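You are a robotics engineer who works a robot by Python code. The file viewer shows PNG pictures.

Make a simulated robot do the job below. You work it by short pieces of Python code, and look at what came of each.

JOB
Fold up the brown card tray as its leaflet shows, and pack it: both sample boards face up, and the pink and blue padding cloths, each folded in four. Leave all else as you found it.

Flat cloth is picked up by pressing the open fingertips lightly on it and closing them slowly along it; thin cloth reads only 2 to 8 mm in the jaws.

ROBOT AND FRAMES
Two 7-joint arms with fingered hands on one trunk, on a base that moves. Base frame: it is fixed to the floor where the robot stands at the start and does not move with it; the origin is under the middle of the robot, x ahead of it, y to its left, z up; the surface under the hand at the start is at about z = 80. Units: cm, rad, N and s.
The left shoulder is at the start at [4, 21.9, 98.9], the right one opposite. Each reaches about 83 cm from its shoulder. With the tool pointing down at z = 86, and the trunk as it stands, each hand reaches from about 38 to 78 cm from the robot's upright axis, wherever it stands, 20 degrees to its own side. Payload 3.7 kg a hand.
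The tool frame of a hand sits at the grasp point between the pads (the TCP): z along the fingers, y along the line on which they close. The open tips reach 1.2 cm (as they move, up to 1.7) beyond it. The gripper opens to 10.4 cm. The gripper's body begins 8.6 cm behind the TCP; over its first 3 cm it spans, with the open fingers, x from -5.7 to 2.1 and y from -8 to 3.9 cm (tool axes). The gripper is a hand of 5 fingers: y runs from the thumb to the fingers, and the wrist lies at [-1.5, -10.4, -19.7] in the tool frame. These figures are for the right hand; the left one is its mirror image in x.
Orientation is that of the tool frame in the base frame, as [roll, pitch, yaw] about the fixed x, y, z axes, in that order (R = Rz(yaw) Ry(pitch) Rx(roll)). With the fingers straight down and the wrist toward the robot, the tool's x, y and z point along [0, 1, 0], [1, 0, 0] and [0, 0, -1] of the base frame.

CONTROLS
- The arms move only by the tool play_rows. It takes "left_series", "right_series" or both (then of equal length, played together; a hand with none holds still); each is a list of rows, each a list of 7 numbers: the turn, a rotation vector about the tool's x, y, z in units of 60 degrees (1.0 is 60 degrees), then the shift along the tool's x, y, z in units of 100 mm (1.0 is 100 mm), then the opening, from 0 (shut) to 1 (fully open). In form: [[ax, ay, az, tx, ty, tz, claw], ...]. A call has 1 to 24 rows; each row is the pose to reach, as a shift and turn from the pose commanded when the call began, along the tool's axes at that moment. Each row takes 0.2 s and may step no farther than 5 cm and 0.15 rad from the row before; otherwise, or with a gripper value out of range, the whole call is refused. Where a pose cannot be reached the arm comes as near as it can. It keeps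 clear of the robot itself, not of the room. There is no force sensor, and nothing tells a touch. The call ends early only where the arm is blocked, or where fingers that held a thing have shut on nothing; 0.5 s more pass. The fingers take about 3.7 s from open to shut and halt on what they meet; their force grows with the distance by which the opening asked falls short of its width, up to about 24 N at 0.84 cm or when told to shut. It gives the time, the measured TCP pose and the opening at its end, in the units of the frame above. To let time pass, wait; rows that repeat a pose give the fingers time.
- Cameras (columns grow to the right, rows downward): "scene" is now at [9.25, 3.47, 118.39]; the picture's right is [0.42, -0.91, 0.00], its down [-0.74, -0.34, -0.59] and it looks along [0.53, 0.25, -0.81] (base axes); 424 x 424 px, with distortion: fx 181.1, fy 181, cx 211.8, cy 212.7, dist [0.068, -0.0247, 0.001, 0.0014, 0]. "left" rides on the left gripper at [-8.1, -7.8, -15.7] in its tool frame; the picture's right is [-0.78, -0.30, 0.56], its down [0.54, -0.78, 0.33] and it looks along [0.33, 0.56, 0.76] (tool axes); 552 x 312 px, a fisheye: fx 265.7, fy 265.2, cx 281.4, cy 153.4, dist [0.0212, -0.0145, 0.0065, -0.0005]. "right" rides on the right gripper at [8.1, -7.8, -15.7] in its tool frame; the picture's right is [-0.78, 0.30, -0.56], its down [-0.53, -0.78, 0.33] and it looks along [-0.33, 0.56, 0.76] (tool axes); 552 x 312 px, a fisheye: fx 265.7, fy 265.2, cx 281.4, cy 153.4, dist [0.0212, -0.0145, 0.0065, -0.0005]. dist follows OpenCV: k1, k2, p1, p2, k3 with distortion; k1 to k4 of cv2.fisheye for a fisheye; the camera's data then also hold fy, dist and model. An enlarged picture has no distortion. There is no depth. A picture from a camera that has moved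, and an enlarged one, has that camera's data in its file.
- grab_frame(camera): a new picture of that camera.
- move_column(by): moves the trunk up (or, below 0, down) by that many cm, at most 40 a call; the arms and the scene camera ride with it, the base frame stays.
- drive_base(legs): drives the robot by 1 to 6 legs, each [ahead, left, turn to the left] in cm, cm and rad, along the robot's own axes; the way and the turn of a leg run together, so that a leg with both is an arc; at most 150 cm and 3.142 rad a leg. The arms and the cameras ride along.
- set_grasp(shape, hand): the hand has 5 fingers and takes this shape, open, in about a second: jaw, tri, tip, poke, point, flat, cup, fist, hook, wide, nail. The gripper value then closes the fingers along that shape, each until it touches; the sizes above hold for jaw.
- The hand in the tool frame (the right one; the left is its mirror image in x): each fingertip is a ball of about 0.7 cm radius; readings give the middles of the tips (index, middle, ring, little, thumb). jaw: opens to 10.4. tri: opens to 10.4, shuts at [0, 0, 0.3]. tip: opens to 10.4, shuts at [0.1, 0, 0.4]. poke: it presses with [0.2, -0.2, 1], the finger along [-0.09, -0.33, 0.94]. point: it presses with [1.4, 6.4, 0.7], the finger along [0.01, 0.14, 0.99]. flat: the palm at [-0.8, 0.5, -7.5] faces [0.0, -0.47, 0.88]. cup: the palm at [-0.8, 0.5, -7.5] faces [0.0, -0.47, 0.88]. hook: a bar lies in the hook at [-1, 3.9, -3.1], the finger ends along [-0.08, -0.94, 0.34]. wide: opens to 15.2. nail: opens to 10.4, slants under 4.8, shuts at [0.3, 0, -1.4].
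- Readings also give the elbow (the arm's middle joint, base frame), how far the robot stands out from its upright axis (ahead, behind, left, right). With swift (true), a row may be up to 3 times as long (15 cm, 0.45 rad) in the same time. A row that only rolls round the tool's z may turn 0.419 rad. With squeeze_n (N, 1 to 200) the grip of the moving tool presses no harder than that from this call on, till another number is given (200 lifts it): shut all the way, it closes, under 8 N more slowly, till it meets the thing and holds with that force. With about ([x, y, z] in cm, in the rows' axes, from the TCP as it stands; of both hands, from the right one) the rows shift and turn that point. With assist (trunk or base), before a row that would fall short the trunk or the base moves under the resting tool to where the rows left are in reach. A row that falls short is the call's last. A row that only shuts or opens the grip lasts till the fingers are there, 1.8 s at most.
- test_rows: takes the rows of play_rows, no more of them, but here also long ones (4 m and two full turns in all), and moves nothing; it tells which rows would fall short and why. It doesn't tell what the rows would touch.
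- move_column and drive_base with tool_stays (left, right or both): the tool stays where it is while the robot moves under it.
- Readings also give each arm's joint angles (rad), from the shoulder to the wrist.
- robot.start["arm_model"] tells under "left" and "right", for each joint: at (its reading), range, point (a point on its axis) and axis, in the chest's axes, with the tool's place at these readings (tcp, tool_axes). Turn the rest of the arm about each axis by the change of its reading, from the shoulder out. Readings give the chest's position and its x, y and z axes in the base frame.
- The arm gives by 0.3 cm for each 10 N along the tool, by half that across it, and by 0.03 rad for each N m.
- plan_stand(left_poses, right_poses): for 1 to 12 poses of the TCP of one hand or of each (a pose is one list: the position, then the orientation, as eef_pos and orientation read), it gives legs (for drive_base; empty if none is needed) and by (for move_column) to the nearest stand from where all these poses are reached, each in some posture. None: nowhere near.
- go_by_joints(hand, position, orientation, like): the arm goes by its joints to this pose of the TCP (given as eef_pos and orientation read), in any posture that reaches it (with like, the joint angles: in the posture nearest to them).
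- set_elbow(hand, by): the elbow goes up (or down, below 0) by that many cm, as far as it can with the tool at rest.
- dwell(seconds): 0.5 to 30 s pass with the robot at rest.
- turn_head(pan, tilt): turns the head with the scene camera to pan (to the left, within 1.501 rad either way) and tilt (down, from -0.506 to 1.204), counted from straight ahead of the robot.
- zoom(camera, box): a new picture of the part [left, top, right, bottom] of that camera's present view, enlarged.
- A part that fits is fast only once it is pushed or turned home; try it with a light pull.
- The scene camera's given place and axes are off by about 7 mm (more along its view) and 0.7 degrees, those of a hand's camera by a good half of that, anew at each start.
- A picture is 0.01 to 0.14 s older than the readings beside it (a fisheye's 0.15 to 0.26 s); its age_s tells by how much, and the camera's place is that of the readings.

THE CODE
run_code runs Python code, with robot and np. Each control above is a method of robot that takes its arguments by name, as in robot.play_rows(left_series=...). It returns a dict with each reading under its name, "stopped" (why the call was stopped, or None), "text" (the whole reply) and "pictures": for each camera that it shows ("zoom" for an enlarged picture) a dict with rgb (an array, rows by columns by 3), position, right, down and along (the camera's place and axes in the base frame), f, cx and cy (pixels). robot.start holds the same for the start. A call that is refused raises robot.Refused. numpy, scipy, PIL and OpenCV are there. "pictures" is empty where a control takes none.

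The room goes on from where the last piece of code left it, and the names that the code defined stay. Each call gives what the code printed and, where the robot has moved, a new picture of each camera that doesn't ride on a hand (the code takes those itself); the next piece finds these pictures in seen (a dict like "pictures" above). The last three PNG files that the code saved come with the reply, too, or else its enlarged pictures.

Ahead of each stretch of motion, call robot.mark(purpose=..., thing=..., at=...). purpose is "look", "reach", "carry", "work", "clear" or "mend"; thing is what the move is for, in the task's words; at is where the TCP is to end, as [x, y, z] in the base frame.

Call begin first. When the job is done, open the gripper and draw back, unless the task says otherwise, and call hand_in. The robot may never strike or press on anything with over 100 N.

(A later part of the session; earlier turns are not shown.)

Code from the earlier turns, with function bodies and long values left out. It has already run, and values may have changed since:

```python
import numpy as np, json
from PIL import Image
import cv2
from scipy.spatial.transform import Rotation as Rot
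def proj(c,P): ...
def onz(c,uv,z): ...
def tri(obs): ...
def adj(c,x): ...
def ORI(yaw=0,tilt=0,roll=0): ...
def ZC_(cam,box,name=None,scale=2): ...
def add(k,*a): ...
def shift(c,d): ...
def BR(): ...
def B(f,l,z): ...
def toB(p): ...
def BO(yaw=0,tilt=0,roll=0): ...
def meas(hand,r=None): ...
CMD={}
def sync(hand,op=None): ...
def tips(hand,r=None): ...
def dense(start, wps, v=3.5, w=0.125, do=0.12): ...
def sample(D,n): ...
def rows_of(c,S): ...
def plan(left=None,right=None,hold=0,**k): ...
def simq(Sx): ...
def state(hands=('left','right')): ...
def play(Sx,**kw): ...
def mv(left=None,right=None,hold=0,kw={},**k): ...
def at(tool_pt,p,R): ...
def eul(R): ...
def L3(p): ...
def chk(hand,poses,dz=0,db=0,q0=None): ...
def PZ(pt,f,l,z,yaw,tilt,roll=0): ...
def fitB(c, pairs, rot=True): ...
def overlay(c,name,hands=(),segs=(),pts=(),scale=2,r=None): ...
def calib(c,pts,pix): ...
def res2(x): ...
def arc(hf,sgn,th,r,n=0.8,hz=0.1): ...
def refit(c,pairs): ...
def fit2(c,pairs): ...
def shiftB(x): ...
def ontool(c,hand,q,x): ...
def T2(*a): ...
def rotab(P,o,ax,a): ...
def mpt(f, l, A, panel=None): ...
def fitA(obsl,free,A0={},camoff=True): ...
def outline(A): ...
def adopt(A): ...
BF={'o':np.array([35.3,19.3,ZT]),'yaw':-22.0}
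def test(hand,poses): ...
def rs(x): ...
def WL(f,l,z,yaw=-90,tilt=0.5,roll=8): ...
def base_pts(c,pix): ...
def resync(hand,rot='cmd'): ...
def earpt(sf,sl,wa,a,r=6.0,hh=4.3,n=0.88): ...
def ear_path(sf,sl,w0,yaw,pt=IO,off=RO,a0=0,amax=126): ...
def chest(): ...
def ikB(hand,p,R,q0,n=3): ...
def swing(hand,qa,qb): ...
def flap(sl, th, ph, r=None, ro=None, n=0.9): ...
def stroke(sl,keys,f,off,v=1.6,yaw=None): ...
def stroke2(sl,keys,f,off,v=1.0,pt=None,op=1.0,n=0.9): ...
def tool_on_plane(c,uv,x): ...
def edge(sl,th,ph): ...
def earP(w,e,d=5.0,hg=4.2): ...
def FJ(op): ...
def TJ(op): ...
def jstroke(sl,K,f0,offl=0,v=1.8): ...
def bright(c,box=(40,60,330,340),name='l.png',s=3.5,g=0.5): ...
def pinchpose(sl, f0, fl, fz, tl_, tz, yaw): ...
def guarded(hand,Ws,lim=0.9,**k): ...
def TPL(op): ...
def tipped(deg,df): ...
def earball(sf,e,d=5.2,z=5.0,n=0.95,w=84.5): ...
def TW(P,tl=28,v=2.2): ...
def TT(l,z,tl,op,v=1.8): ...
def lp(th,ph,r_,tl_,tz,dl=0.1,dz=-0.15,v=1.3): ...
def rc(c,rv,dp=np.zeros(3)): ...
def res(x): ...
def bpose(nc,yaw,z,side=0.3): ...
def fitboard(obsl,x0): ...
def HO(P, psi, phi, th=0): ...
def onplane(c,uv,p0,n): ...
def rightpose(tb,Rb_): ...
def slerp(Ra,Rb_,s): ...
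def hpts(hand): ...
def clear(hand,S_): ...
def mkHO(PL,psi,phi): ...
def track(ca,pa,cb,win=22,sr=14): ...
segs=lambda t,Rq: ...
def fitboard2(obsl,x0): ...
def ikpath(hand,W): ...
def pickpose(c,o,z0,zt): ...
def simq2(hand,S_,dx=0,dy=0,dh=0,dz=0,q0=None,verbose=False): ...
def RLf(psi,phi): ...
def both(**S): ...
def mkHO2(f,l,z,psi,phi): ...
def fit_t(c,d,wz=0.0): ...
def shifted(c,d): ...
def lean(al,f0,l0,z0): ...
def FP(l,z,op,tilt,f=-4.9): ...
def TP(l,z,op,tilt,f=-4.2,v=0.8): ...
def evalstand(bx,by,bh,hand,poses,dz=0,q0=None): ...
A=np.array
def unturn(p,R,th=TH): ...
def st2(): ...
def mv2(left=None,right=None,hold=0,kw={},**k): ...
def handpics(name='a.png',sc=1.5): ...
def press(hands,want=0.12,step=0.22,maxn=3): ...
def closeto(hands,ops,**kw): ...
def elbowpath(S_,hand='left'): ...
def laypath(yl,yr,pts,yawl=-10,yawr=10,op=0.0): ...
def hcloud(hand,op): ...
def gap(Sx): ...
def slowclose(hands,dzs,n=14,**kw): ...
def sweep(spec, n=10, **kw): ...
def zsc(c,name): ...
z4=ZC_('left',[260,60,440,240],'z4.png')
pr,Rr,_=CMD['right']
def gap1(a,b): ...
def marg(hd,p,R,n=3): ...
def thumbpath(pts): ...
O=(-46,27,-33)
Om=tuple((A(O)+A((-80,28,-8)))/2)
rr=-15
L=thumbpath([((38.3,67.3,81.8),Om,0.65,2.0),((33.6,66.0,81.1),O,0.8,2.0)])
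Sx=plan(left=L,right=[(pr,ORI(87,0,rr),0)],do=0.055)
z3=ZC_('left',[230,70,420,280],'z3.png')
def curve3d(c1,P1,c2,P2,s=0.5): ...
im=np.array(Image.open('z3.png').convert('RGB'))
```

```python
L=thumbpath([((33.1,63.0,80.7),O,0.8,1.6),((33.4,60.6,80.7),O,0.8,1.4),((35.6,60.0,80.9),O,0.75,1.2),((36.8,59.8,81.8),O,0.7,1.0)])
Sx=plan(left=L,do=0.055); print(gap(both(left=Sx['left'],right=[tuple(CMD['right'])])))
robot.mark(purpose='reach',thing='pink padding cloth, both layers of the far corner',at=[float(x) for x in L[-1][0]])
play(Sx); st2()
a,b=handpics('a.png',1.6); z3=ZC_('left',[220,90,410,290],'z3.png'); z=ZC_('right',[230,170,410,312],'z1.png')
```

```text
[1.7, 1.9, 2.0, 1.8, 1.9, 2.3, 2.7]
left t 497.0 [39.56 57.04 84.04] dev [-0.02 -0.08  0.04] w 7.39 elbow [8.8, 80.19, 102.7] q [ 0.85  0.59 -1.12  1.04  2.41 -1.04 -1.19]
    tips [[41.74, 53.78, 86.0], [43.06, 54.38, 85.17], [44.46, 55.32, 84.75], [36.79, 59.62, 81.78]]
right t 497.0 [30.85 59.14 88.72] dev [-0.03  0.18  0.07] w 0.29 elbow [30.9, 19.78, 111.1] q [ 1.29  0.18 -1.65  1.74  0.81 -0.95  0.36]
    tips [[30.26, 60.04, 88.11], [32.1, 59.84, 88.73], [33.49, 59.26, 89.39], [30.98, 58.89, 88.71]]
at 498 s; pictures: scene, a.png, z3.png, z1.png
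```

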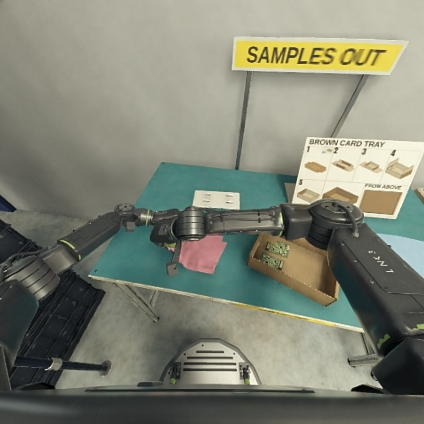

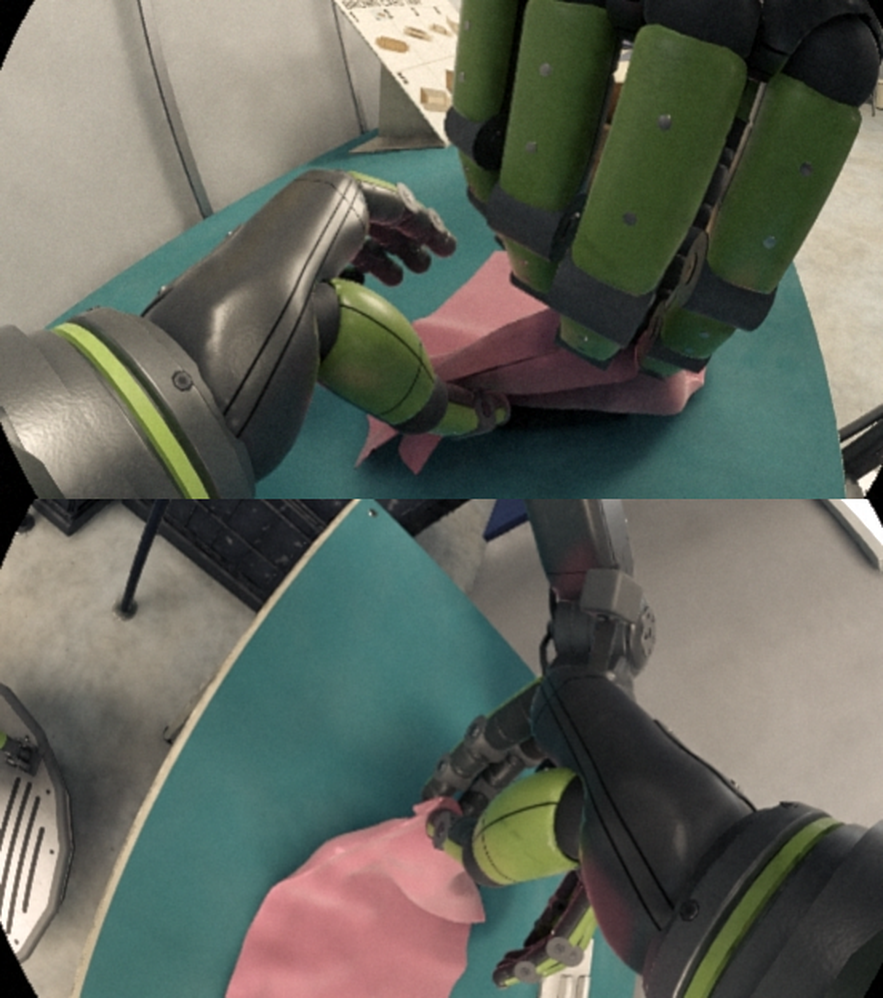

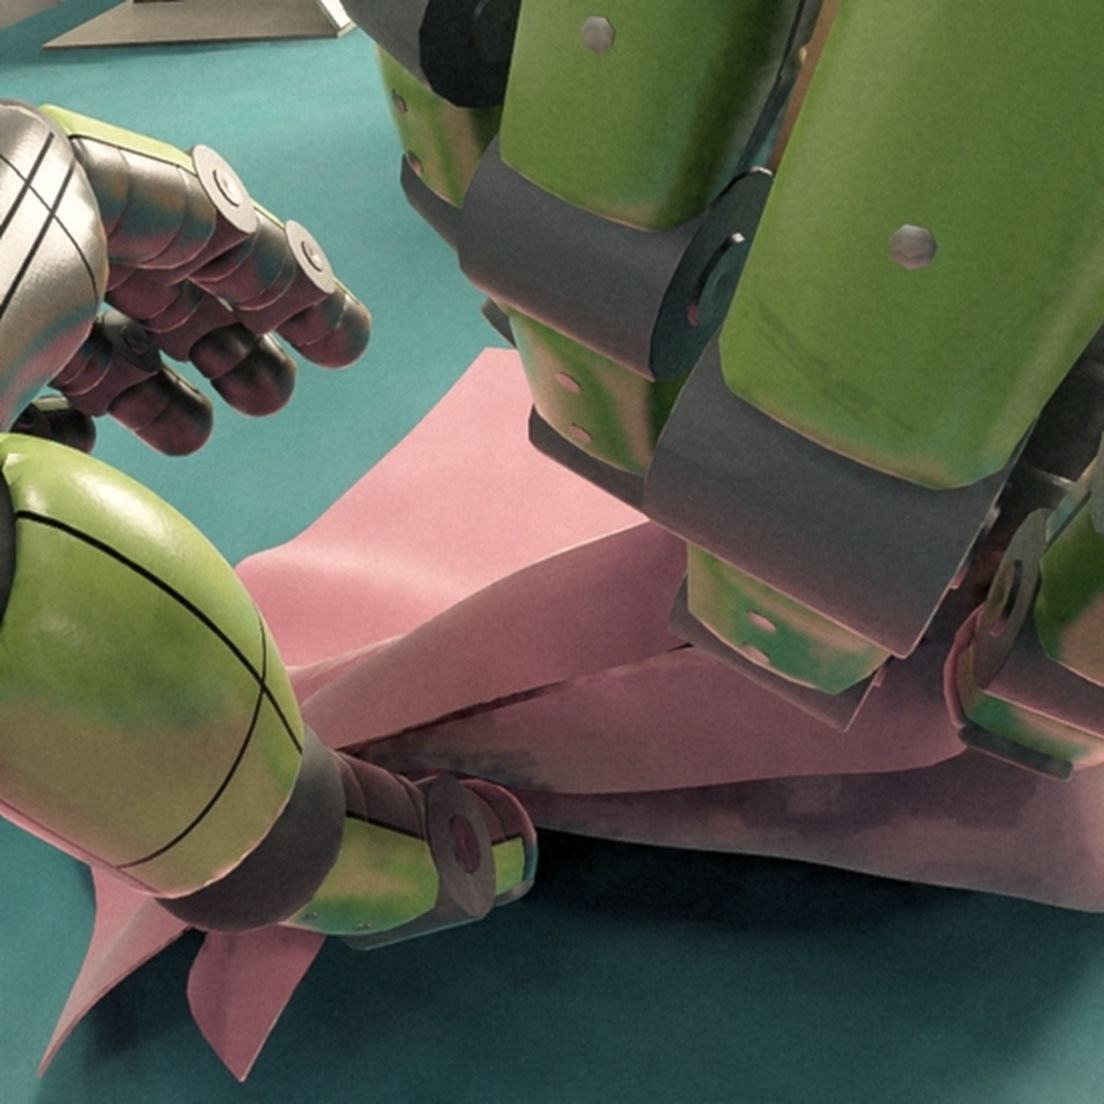

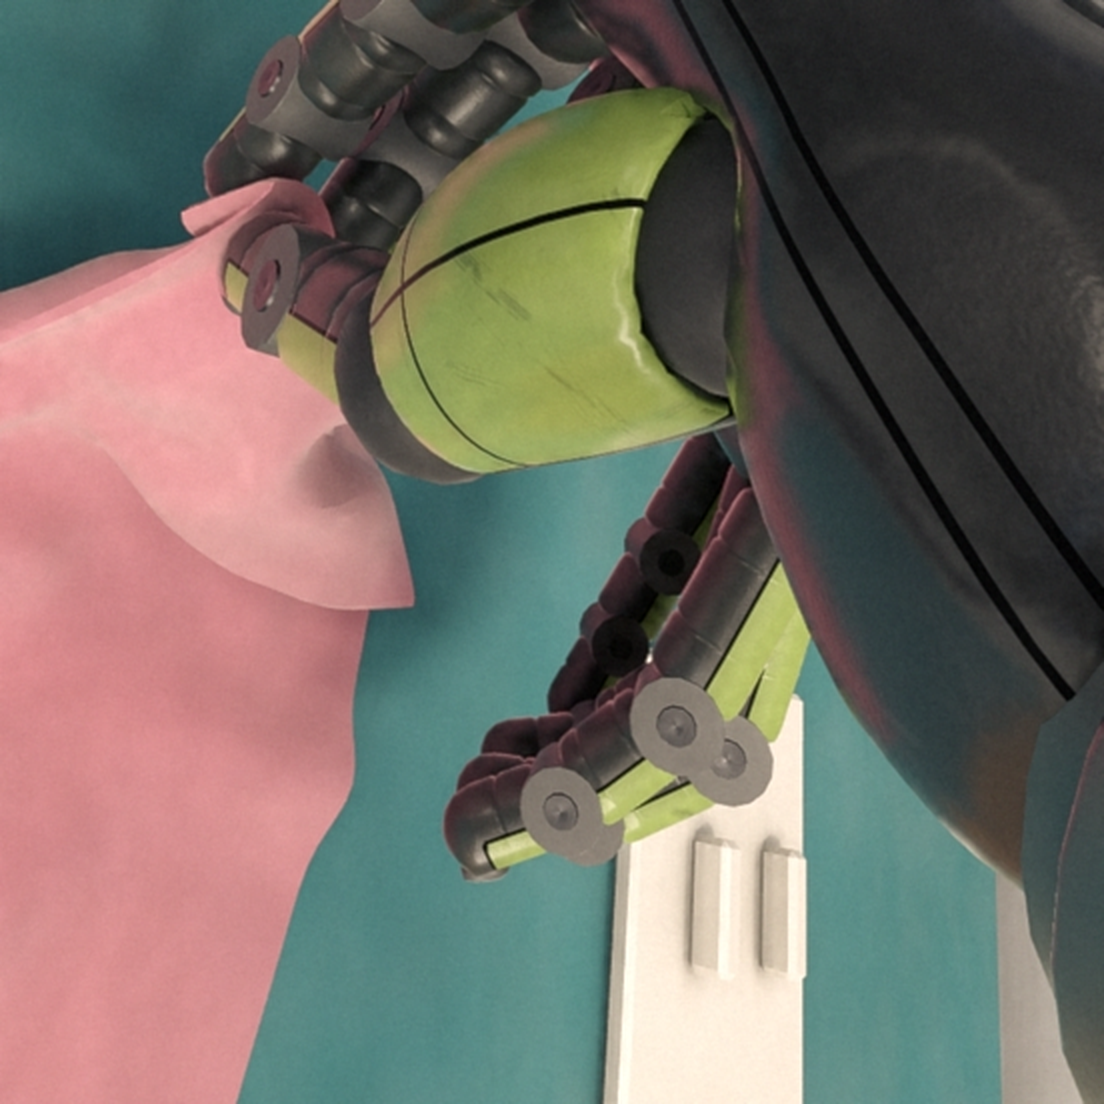

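```python
n=13; S=[]
for s in np.linspace(1/n,1,n):
    op=0.7*(1-s); k=min(1,2*s); tp=A([36.8,59.8,81.8])+k*A([0.8,-0.8,0.15]); R=ORI(*O); S.append((at(TJ(op),tp,R),R,op))
S+=[S[-1]]*2
print(gap(both(left=S,right=[tuple(CMD['right'])])))
robot.mark(purpose='reach',thing='pink padding cloth, both layers of the far corner',at=[float(x) for x in S[-1][0]])
play({'left':S},squeeze_n=15); st2()
a,b=handpics('a.png',1.6); z3=ZC_('left',[200,100,400,300],'z3.png'); z=ZC_('right',[230,170,410,312],'z1.png')
```

```text
[2.8, 2.8, 2.9, 2.9, 2.9, 2.9, 2.9, 2.9, 2.9, 2.9, 3.0, 3.1, 2.9, 2.9, 2.9]
left t 501.4 [38.09 58.64 82.48] dev [-0.04 -0.01 -0.02] w 0.0 elbow [7.61, 80.6, 102.19] q [ 0.81  0.62 -1.1   1.03  2.42 -1.07 -1.23]
    tips [[37.77, 57.94, 82.62], [38.98, 58.66, 81.65], [40.34, 59.78, 81.17], [37.6, 58.84, 81.61]]
right t 501.4 [30.86 59.13 88.71] dev [-0.02  0.17  0.06] w 0.29 elbow [30.93, 19.7, 111.1] q [ 1.29  0.18 -1.65  1.74  0.81 -0.94  0.36]
    tips [[30.27, 60.03, 88.1], [32.11, 59.83, 88.72], [33.5, 59.25, 89.38], [30.99, 58.88, 88.7]]
at 502 s; pictures: scene, a.png, z3.png, z1.png
```

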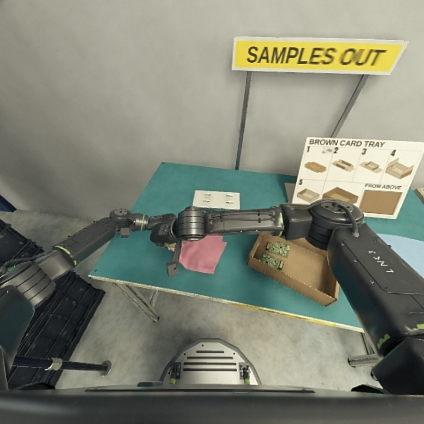

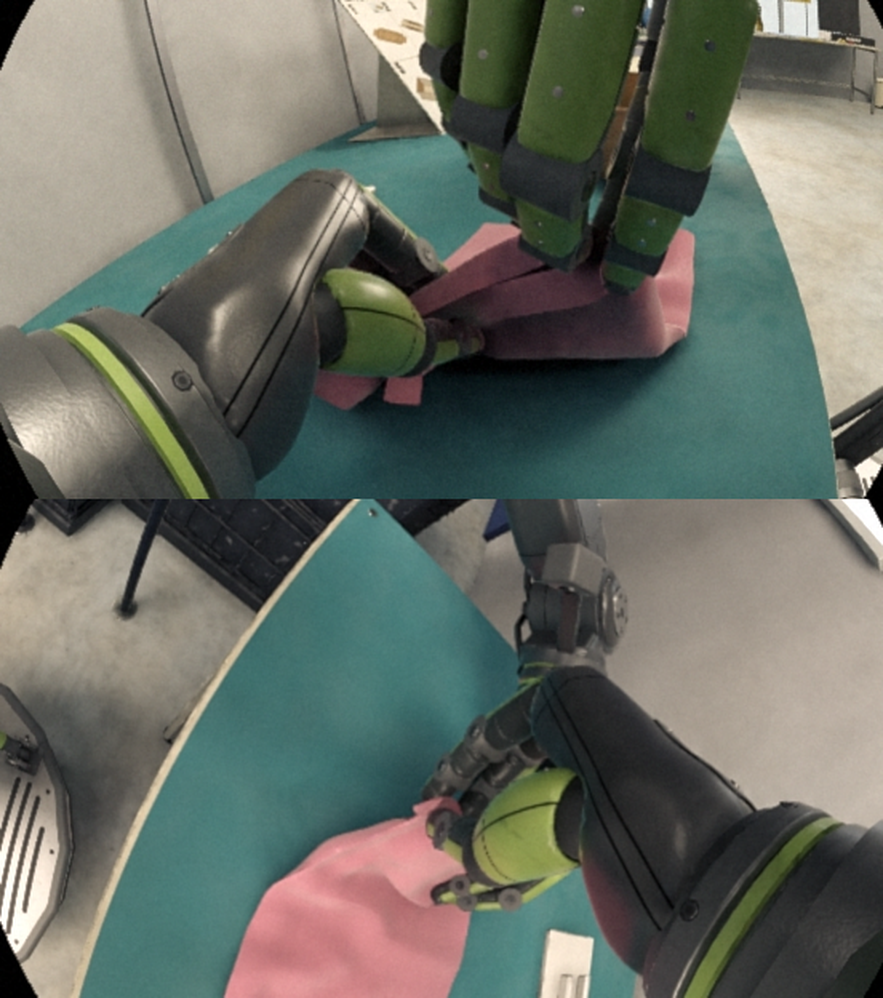

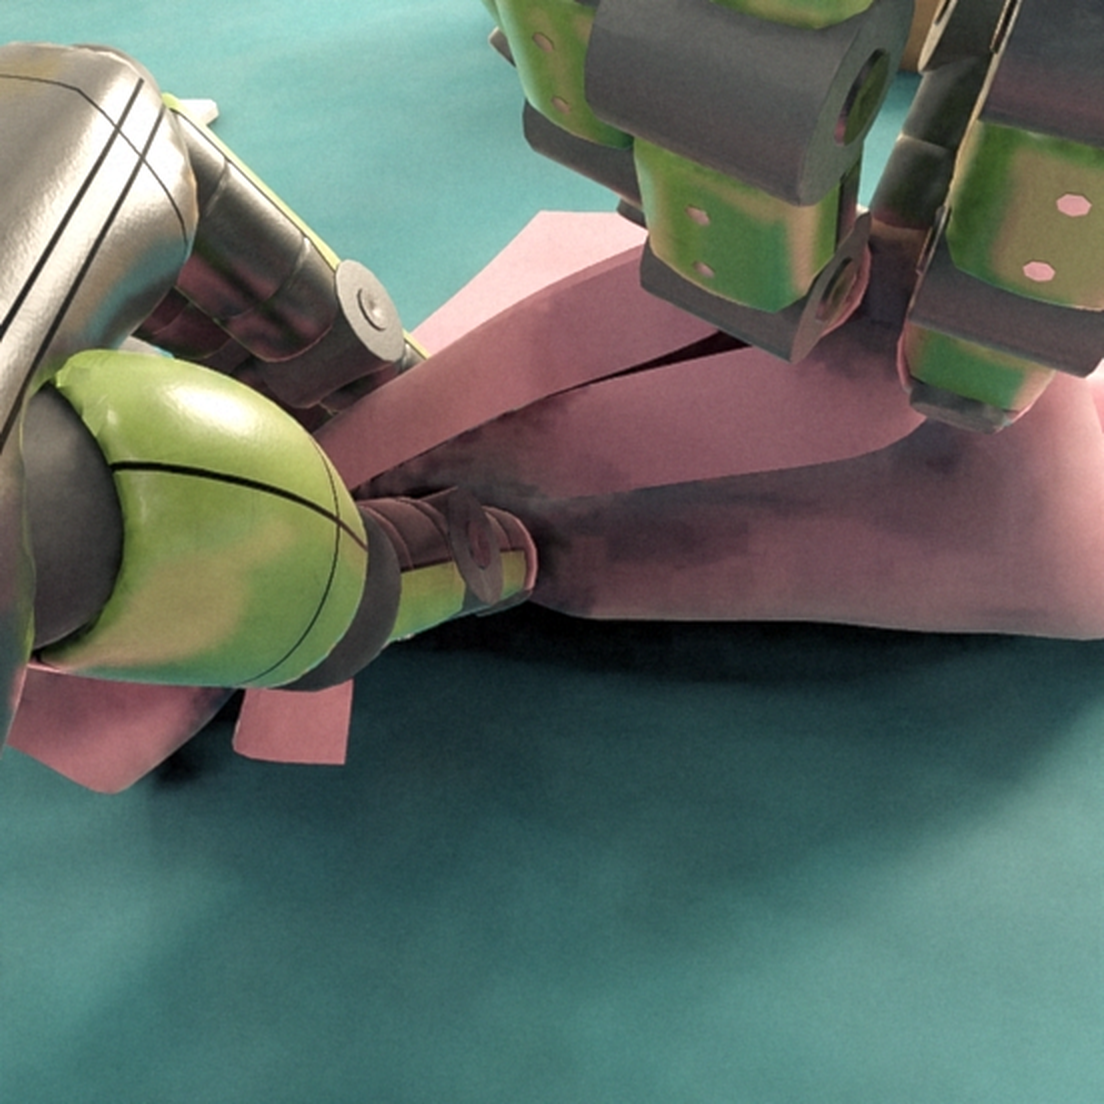

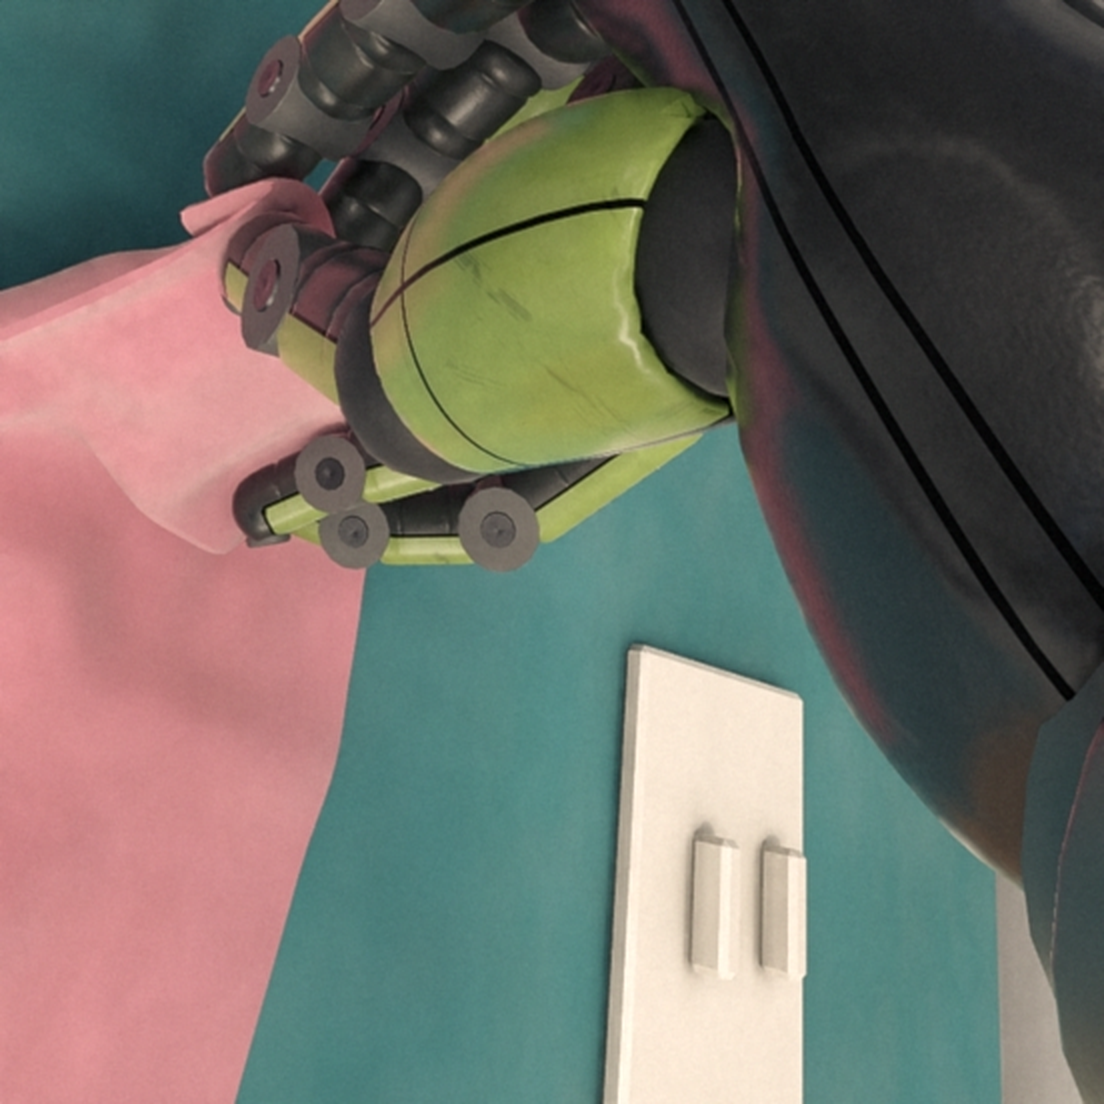

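```python
pl,Rl,_=CMD['left']; pr,Rr,_=CMD['right']; print(pl,pr,np.linalg.norm(pl-pr))
def sl(Ra,Rb,s): return Rot.from_rotvec(Rot.from_matrix(Rb@Ra.T).as_rotvec()*s).as_matrix()@Ra
def liftpath(n=14,end=(31.5,49,103),ol=(-88,0,-6),orr=(88,0,-6)):
    d0=pl-pr; D=np.linalg.norm(d0); d1=A([1,0,-0.08]); d1=d1/np.linalg.norm(d1)*9.6
    SL=[];SR=[]
    for s in np.linspace(1/n,1,n):
        k=min(1,s*1.5); k=k*k*(3-2*k)*0.5+k*0.5
        sr=s**1.5
        P=pr+(A(end)-pr)*A([sr,s**1.3,sr]); d=d0+(d1-d0)*k; d*=(D+(9.6-D)*k)/np.linalg.norm(d)
        SR.append((P,sl(Rr,ORI(*orr),s),0)); SL.append((P+d,sl(Rl,ORI(*ol),min(1,s*1.25)),0))
    return {'left':SL,'right':SR}
Sx=liftpath(); print(gap(Sx)); simq(Sx); print(elbowpath(Sx['left']))
print(robot.test_rows(left_series=rows_of(CMD['left'],Sx['left']),right_series=rows_of(CMD['right'],Sx['right']))['text'][:300])
print([np.round(p,1).tolist() for p,R,o in Sx['left']])
```

```text
[38.13 58.65 82.5 ] [30.88 58.96 88.65] 9.511822274114591
[2.9, 2.8, 2.6, 2.4, 2.3, 2.4, 2.6, 2.3, 2.0, 1.9, 1.8, 1.8, 1.8, 1.8]
left 14 min margin 0.48 at 13 [ 1.37  0.31 -1.15  1.2   1.82 -1.5  -0.85]
right 14 min margin 0.51 at 13 [ 1.43  0.49 -1.32  1.98  1.35 -1.16  0.12]
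[23.9, 24.6, 25.3, 26.1, 27.0, 28.0, 29.0, 30.0, 31.2, 32.4, 33.7, 34.4, 35.1, 35.8]
every row is in reach
left fingertips at the last pose, as now bent (base frame): [[40.4, 48.6, 101.8], [42.0, 48.7, 101.7], [43.8, 49.0, 101.9], [45.4, 48.8, 102.9], [41.1, 49.7, 101.8]]
right fingertips at the last pose, as now bent (base frame): [[30.8, 50.0, 102.6], [32.7, 49.8, 102.9], [34.2, 4
[[38.4, 58.3, 83.1], [38.8, 57.9, 84.0], [39.2, 57.4, 85.3], [39.6, 56.8, 86.7], [40.0, 56.2, 88.3], [40.3, 55.5, 90.1], [40.5, 54.9, 91.8], [40.6, 54.1, 93.5], [40.8, 53.3, 95.2], [40.8, 52.5, 96.5], [40.9, 51.7, 97.9], [40.9, 50.8, 99.3], [41.0, 49.9, 100.7], [41.1, 49.0, 102.2]]
at 502 s; pictures: scene
```

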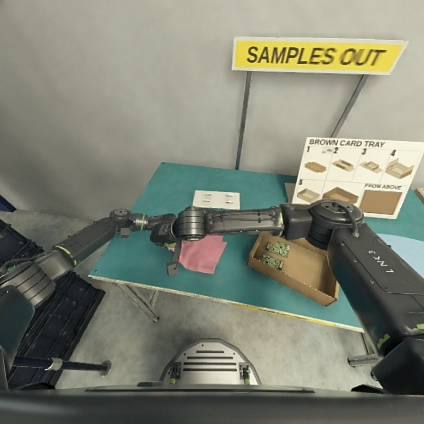

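```python
LP=Sx
robot.mark(purpose='carry',thing='pink padding cloth',at=[float(x) for x in Sx['left'][-1][0]])
play({k:v[:7] for k,v in LP.items()}); st2()
a,b=handpics('a.png',1.6); z2=ZC_('scene',[130,170,260,290],'z2.png')
```

```text
left t 503.5 [40.37 54.76 91.73] dev [-0.12 -0.09 -0.08] w 0.0 elbow [14.39, 79.8, 110.51] q [ 1.21  0.54 -1.31  1.19  2.11 -1.19 -1.03]
    tips [[39.8, 54.22, 91.53], [41.41, 54.71, 91.17], [43.09, 55.33, 91.16], [40.22, 55.42, 91.13]]
right t 503.5 [31.11 54.97 93.78] dev [0.01 0.05 0.06] w 0.26 elbow [31.7, 15.4, 114.19] q [ 1.38  0.32 -1.58  1.87  1.03 -0.98  0.28]
    tips [[30.47, 55.86, 93.21], [32.35, 55.69, 93.7], [33.79, 55.12, 94.27], [31.25, 54.72, 93.76]]
at 505 s; pictures: scene, a.png, z2.png
```

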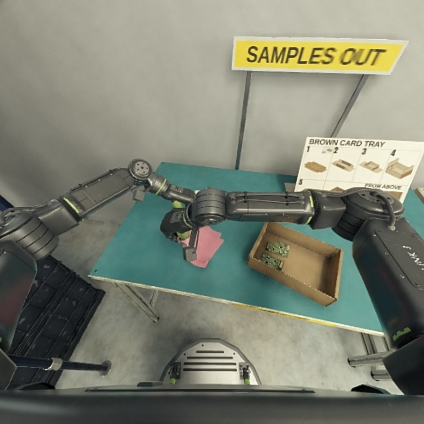

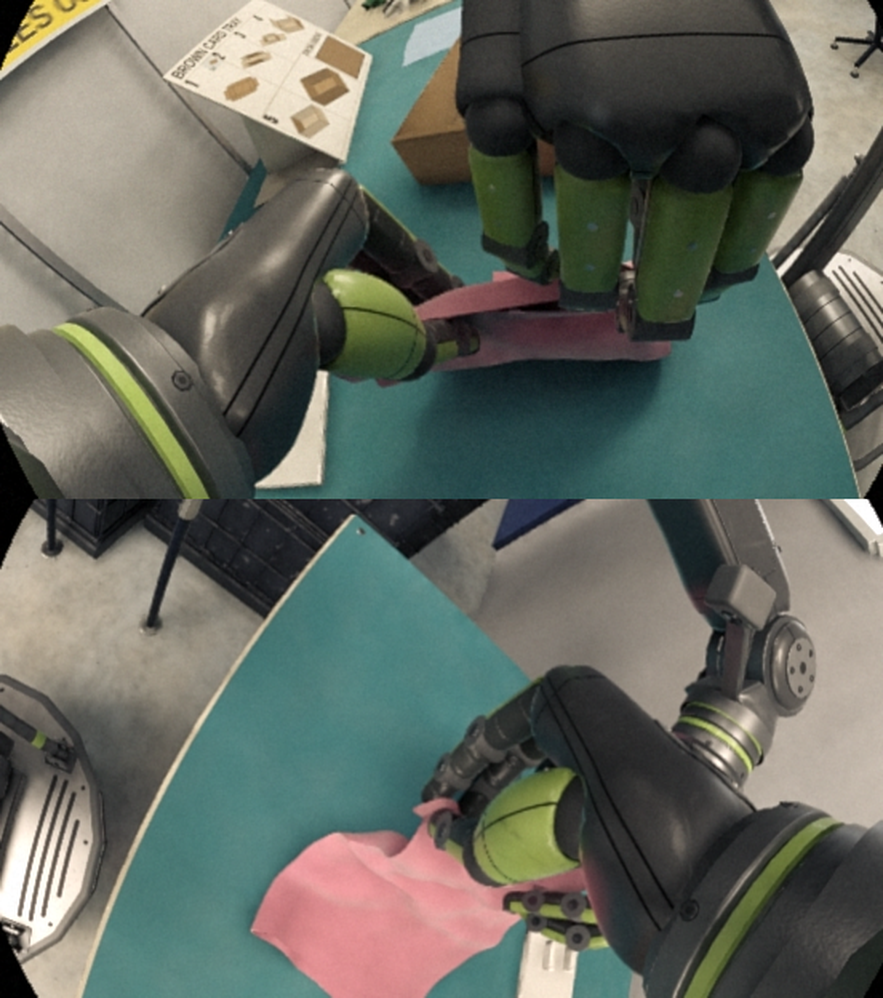

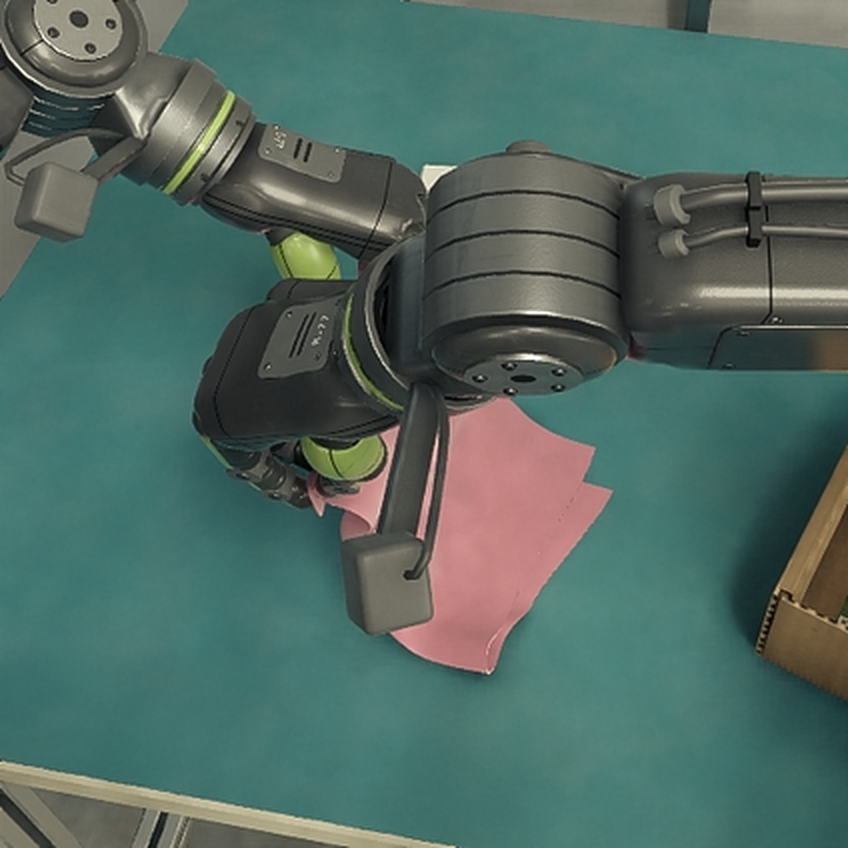

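```python
rest={k:list(v[7:]) for k,v in LP.items()}
for i in (1,2,3):
    for k in rest: p,R,o=LP[k][-1]; rest[k].append((p+A([0,-0.9,2.3])*i,R,o))
rest={k:v[1::2]+([v[-1]] if len(v)%2 else []) for k,v in rest.items()}
print([np.round(p,1).tolist() for p,R,o in rest['right']],gap(rest)); simq(rest)
tx=robot.test_rows(left_series=rows_of(CMD['left'],rest['left']),right_series=rows_of(CMD['right'],rest['right']))['text']; print(tx[:60])
if tx.startswith('every'):
    robot.mark(purpose='carry',thing='pink padding cloth',at=[float(x) for x in rest['left'][-1][0]])
    play(rest); st2()
    a,b=handpics('a.png',1.6); z2=ZC_('scene',[130,150,290,310],'z2.png')
```

```text
[[31.2, 53.4, 96.0], [31.3, 51.7, 98.6], [31.4, 49.9, 101.5], [31.5, 48.1, 105.3], [31.5, 46.3, 109.9]] [2.0, 1.8, 1.8, 1.8, 1.8]
left 5 min margin 0.48 at 4 [ 1.56  0.26 -1.24  1.15  1.97 -1.49 -0.78]
right 5 min margin 0.49 at 4 [ 1.62  0.57 -1.3   1.99  1.57 -1.19  0.1 ]
every row is in reach
left fingertips at the last pose, as n
Traceback (most recent call last):
  File "code242", line 9, in <module>
    play(rest); st2()
    ~~~~^^^^^^
  File "code17", line 57, in play
    r=keep(robot.play_rows(**a,**kw))
           ~~~~~~~~~~~~~~~^^^^^^^^^^
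Refused: row 1 steps farther than a row can; nothing moved
at 505 s; pictures: scene
```

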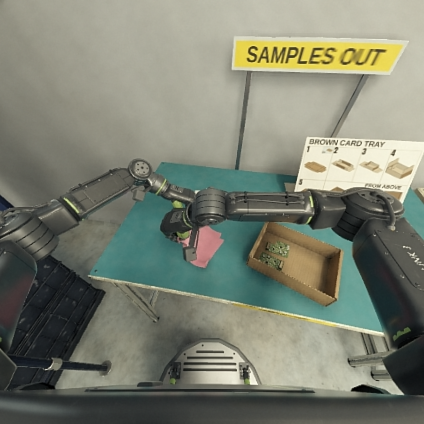

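```python
rest={k:list(v[7:]) for k,v in LP.items()}
for i in (1,2,3):
    for k in rest: p,R,o=LP[k][-1]; rest[k].append((p+A([0,-0.9,2.3])*i,R,o))
play(rest); st2()
a,b=handpics('a.png',1.6); z2=ZC_('scene',[130,150,290,310],'z2.png')
```

```text
left t 507.4 [ 41.    46.   109.11] dev [-0.07 -0.3  -0.02] w 0.0 elbow [20.3, 73.0, 122.09] q [ 1.62  0.28 -1.35  1.17  2.06 -1.42 -0.8 ]
    tips [[40.35, 45.66, 108.76], [42.06, 45.84, 108.62], [43.83, 46.04, 108.87], [41.06, 46.79, 108.67]]
right t 507.4 [ 31.47  46.23 110.01] dev [-0.03 -0.07  0.11] w 0.26 elbow [30.59, 7.31, 122.99] q [ 1.66  0.58 -1.34  2.    1.59 -1.16  0.1 ]
    tips [[30.78, 47.11, 109.5], [32.69, 46.96, 109.84], [34.17, 46.41, 110.28], [31.64, 45.95, 109.85]]
at 509 s; pictures: scene, a.png, z2.png
```

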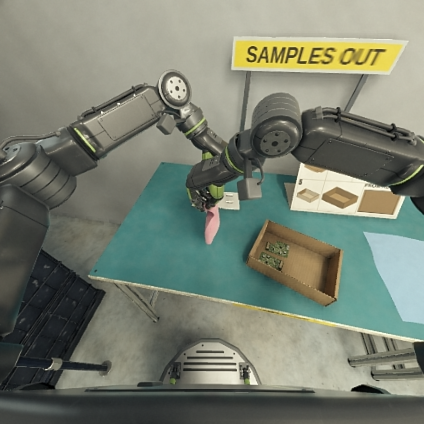

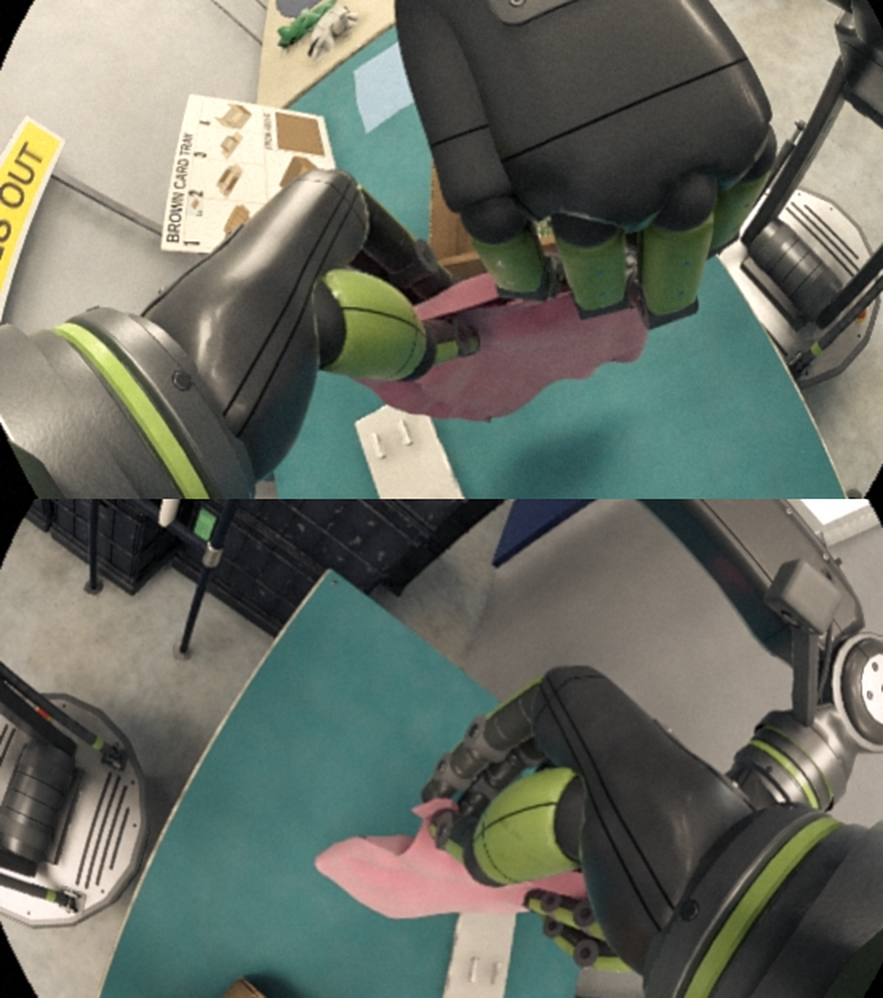

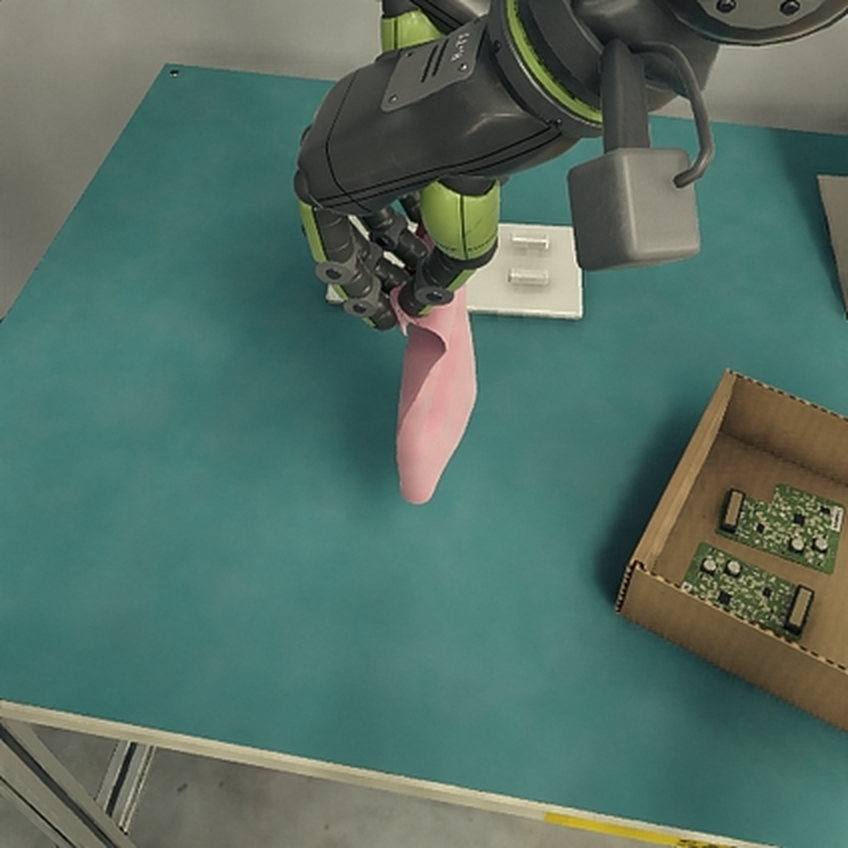

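```python
zl=ZC_('left',[210,130,430,290],'z3.png'); zr=ZC_('right',[180,150,380,290],'z1.png'); zs=ZC_('scene',[185,185,240,255],'z2.png')
```

```text
at 509 s; pictures: z3.png, z1.png, z2.png
```

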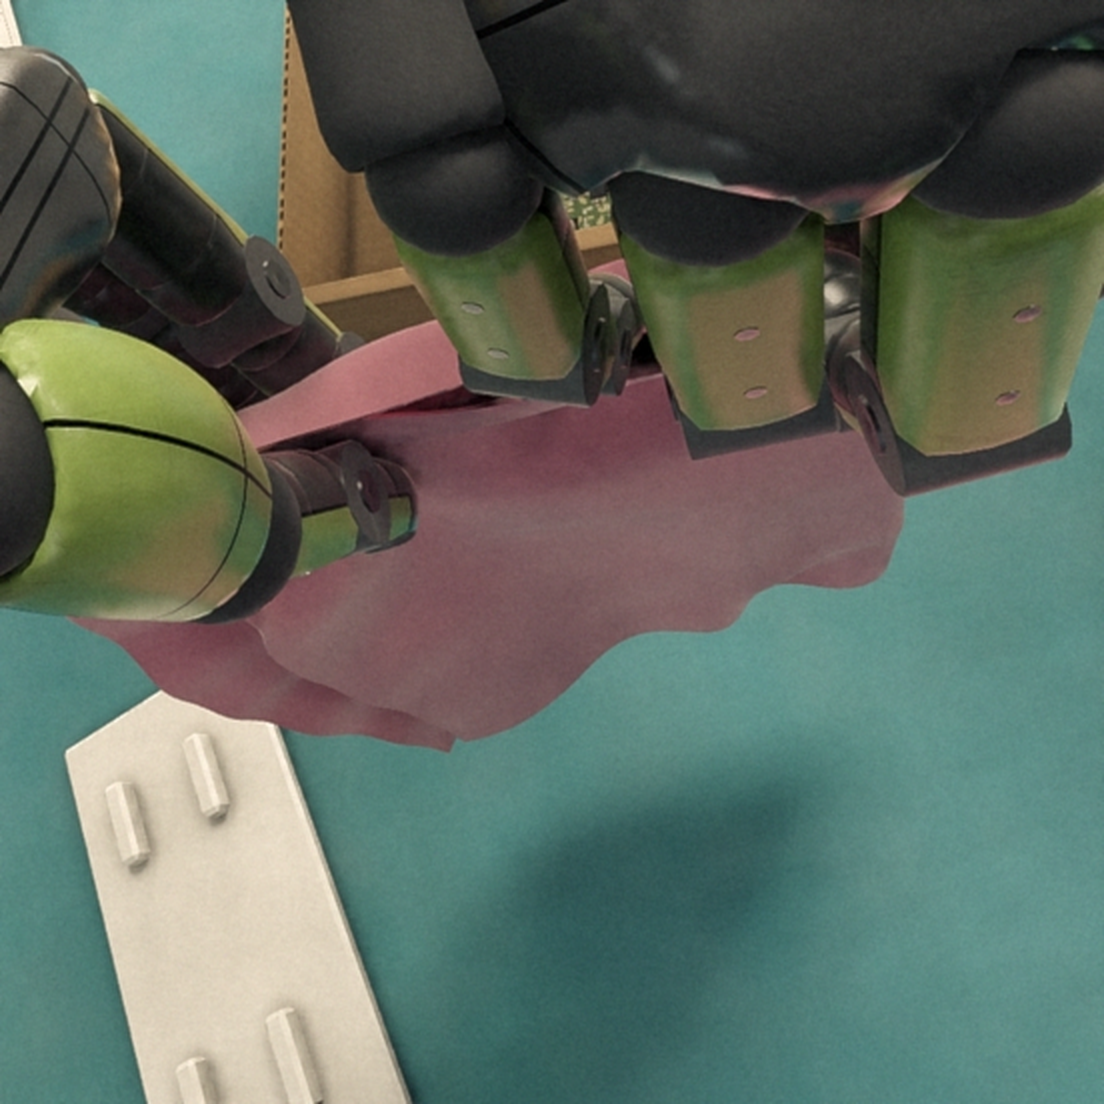

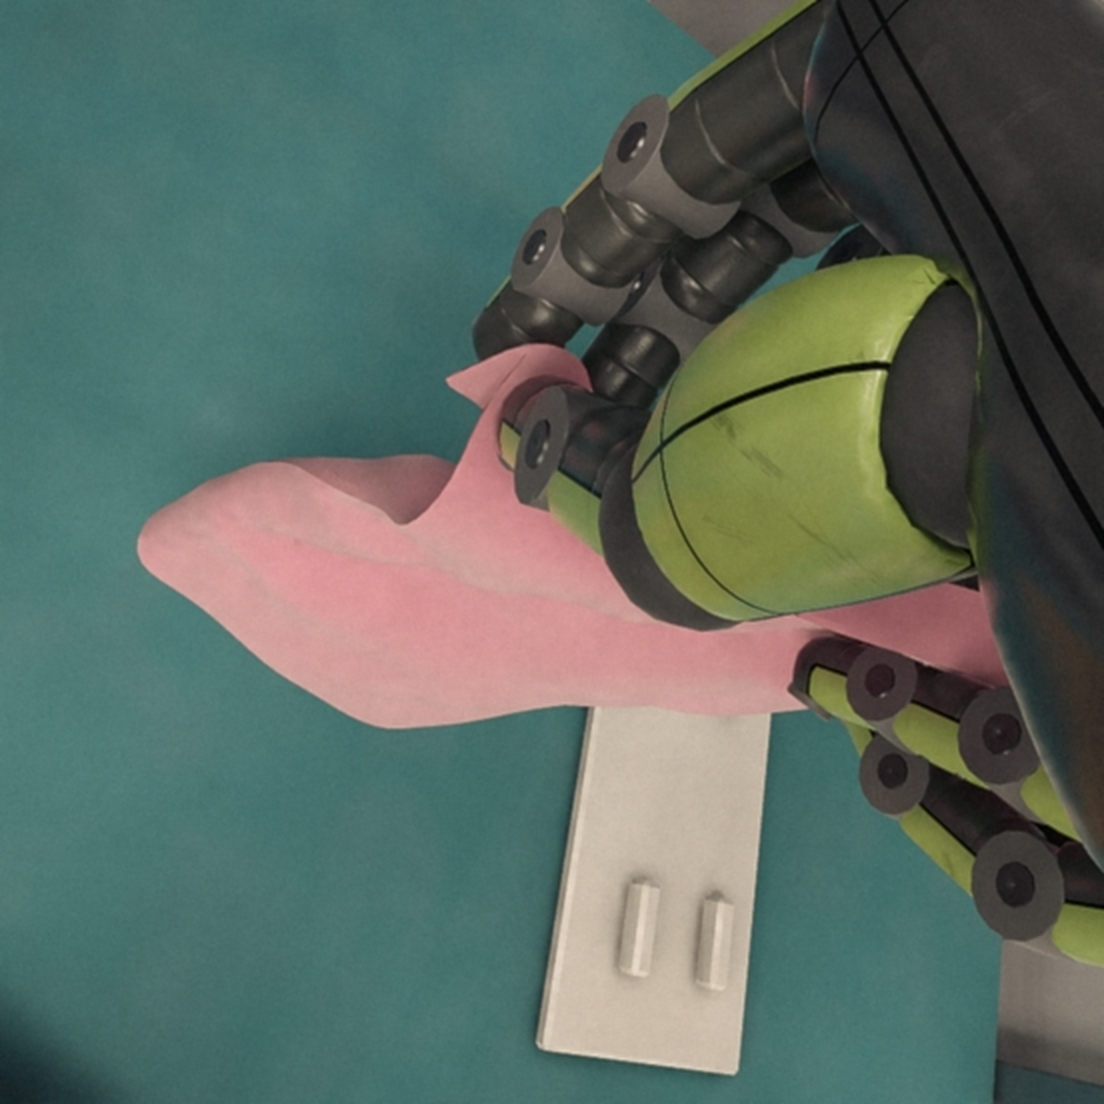

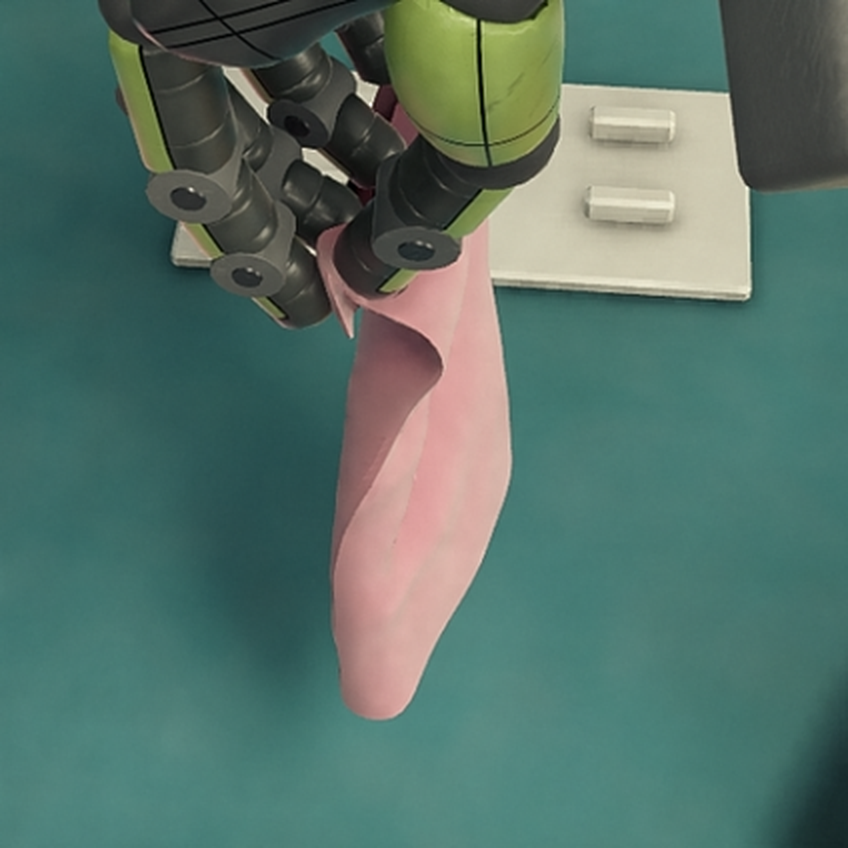

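```python
ss=zsc(zs,'z2.png')
print('near bottom',tri([(zs,A((376,718))*ss),(zr,A((138,548))*.5)]),tri([(zl,A((885,575))*.5),(zr,A((138,548))*.5)]),tri([(zl,A((885,575))*.5),(zs,A((376,718))*ss)]))
def ony(c,uv,y):
    p0=c['position']; p1=onz(c,uv,80.0); return p0+(p1-p0)*(y-p0[1])/(p1[1]-p0[1])
for uv in [(452,750),(457,741),(700,631),(600,660),(165,693),(265,640)]: print(uv,[ony(zl,A(uv)*.5,y).round(1).tolist() for y in (45.5,46.5,47.5,48.5)])
print(zl['position'],zr['position'],zs['position'])
print(BF)
```

```text
near bottom (array([34.68, 46.97, 87.35]), array([0.12, 0.12])) (array([34.48, 47.25, 86.83]), array([0.44, 0.44])) (array([34.33, 47.36, 87.71]), array([0.37, 0.37]))
(452, 750) [[54.7, 45.5, 73.6], [52.2, 46.5, 80.0], [49.7, 47.5, 86.4], [47.3, 48.5, 92.7]]
(457, 741) [[53.7, 45.5, 75.4], [51.3, 46.5, 81.5], [49.0, 47.5, 87.7], [46.6, 48.5, 93.8]]
(700, 631) [[41.4, 45.5, 77.8], [40.5, 46.5, 83.7], [39.7, 47.5, 89.5], [38.8, 48.5, 95.4]]
(600, 660) [[45.1, 45.5, 80.1], [43.8, 46.5, 85.7], [42.5, 47.5, 91.3], [41.2, 48.5, 96.9]]
(165, 693) [[52.2, 45.5, 99.3], [50.0, 46.5, 102.6], [47.9, 47.5, 105.8], [45.7, 48.5, 109.0]]
(265, 640) [[48.5, 45.5, 99.9], [46.8, 46.5, 103.1], [45.1, 47.5, 106.2], [43.3, 48.5, 109.4]]
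[ 34.34  53.72 125.92] [ 21.63  38.51 125.12] [  2.98  39.35 141.24]
{'o': array([38.6 , 18.31, 79.72]), 'yaw': -18.46651028256275}
at 509 s; pictures: none, as the robot has not moved
```

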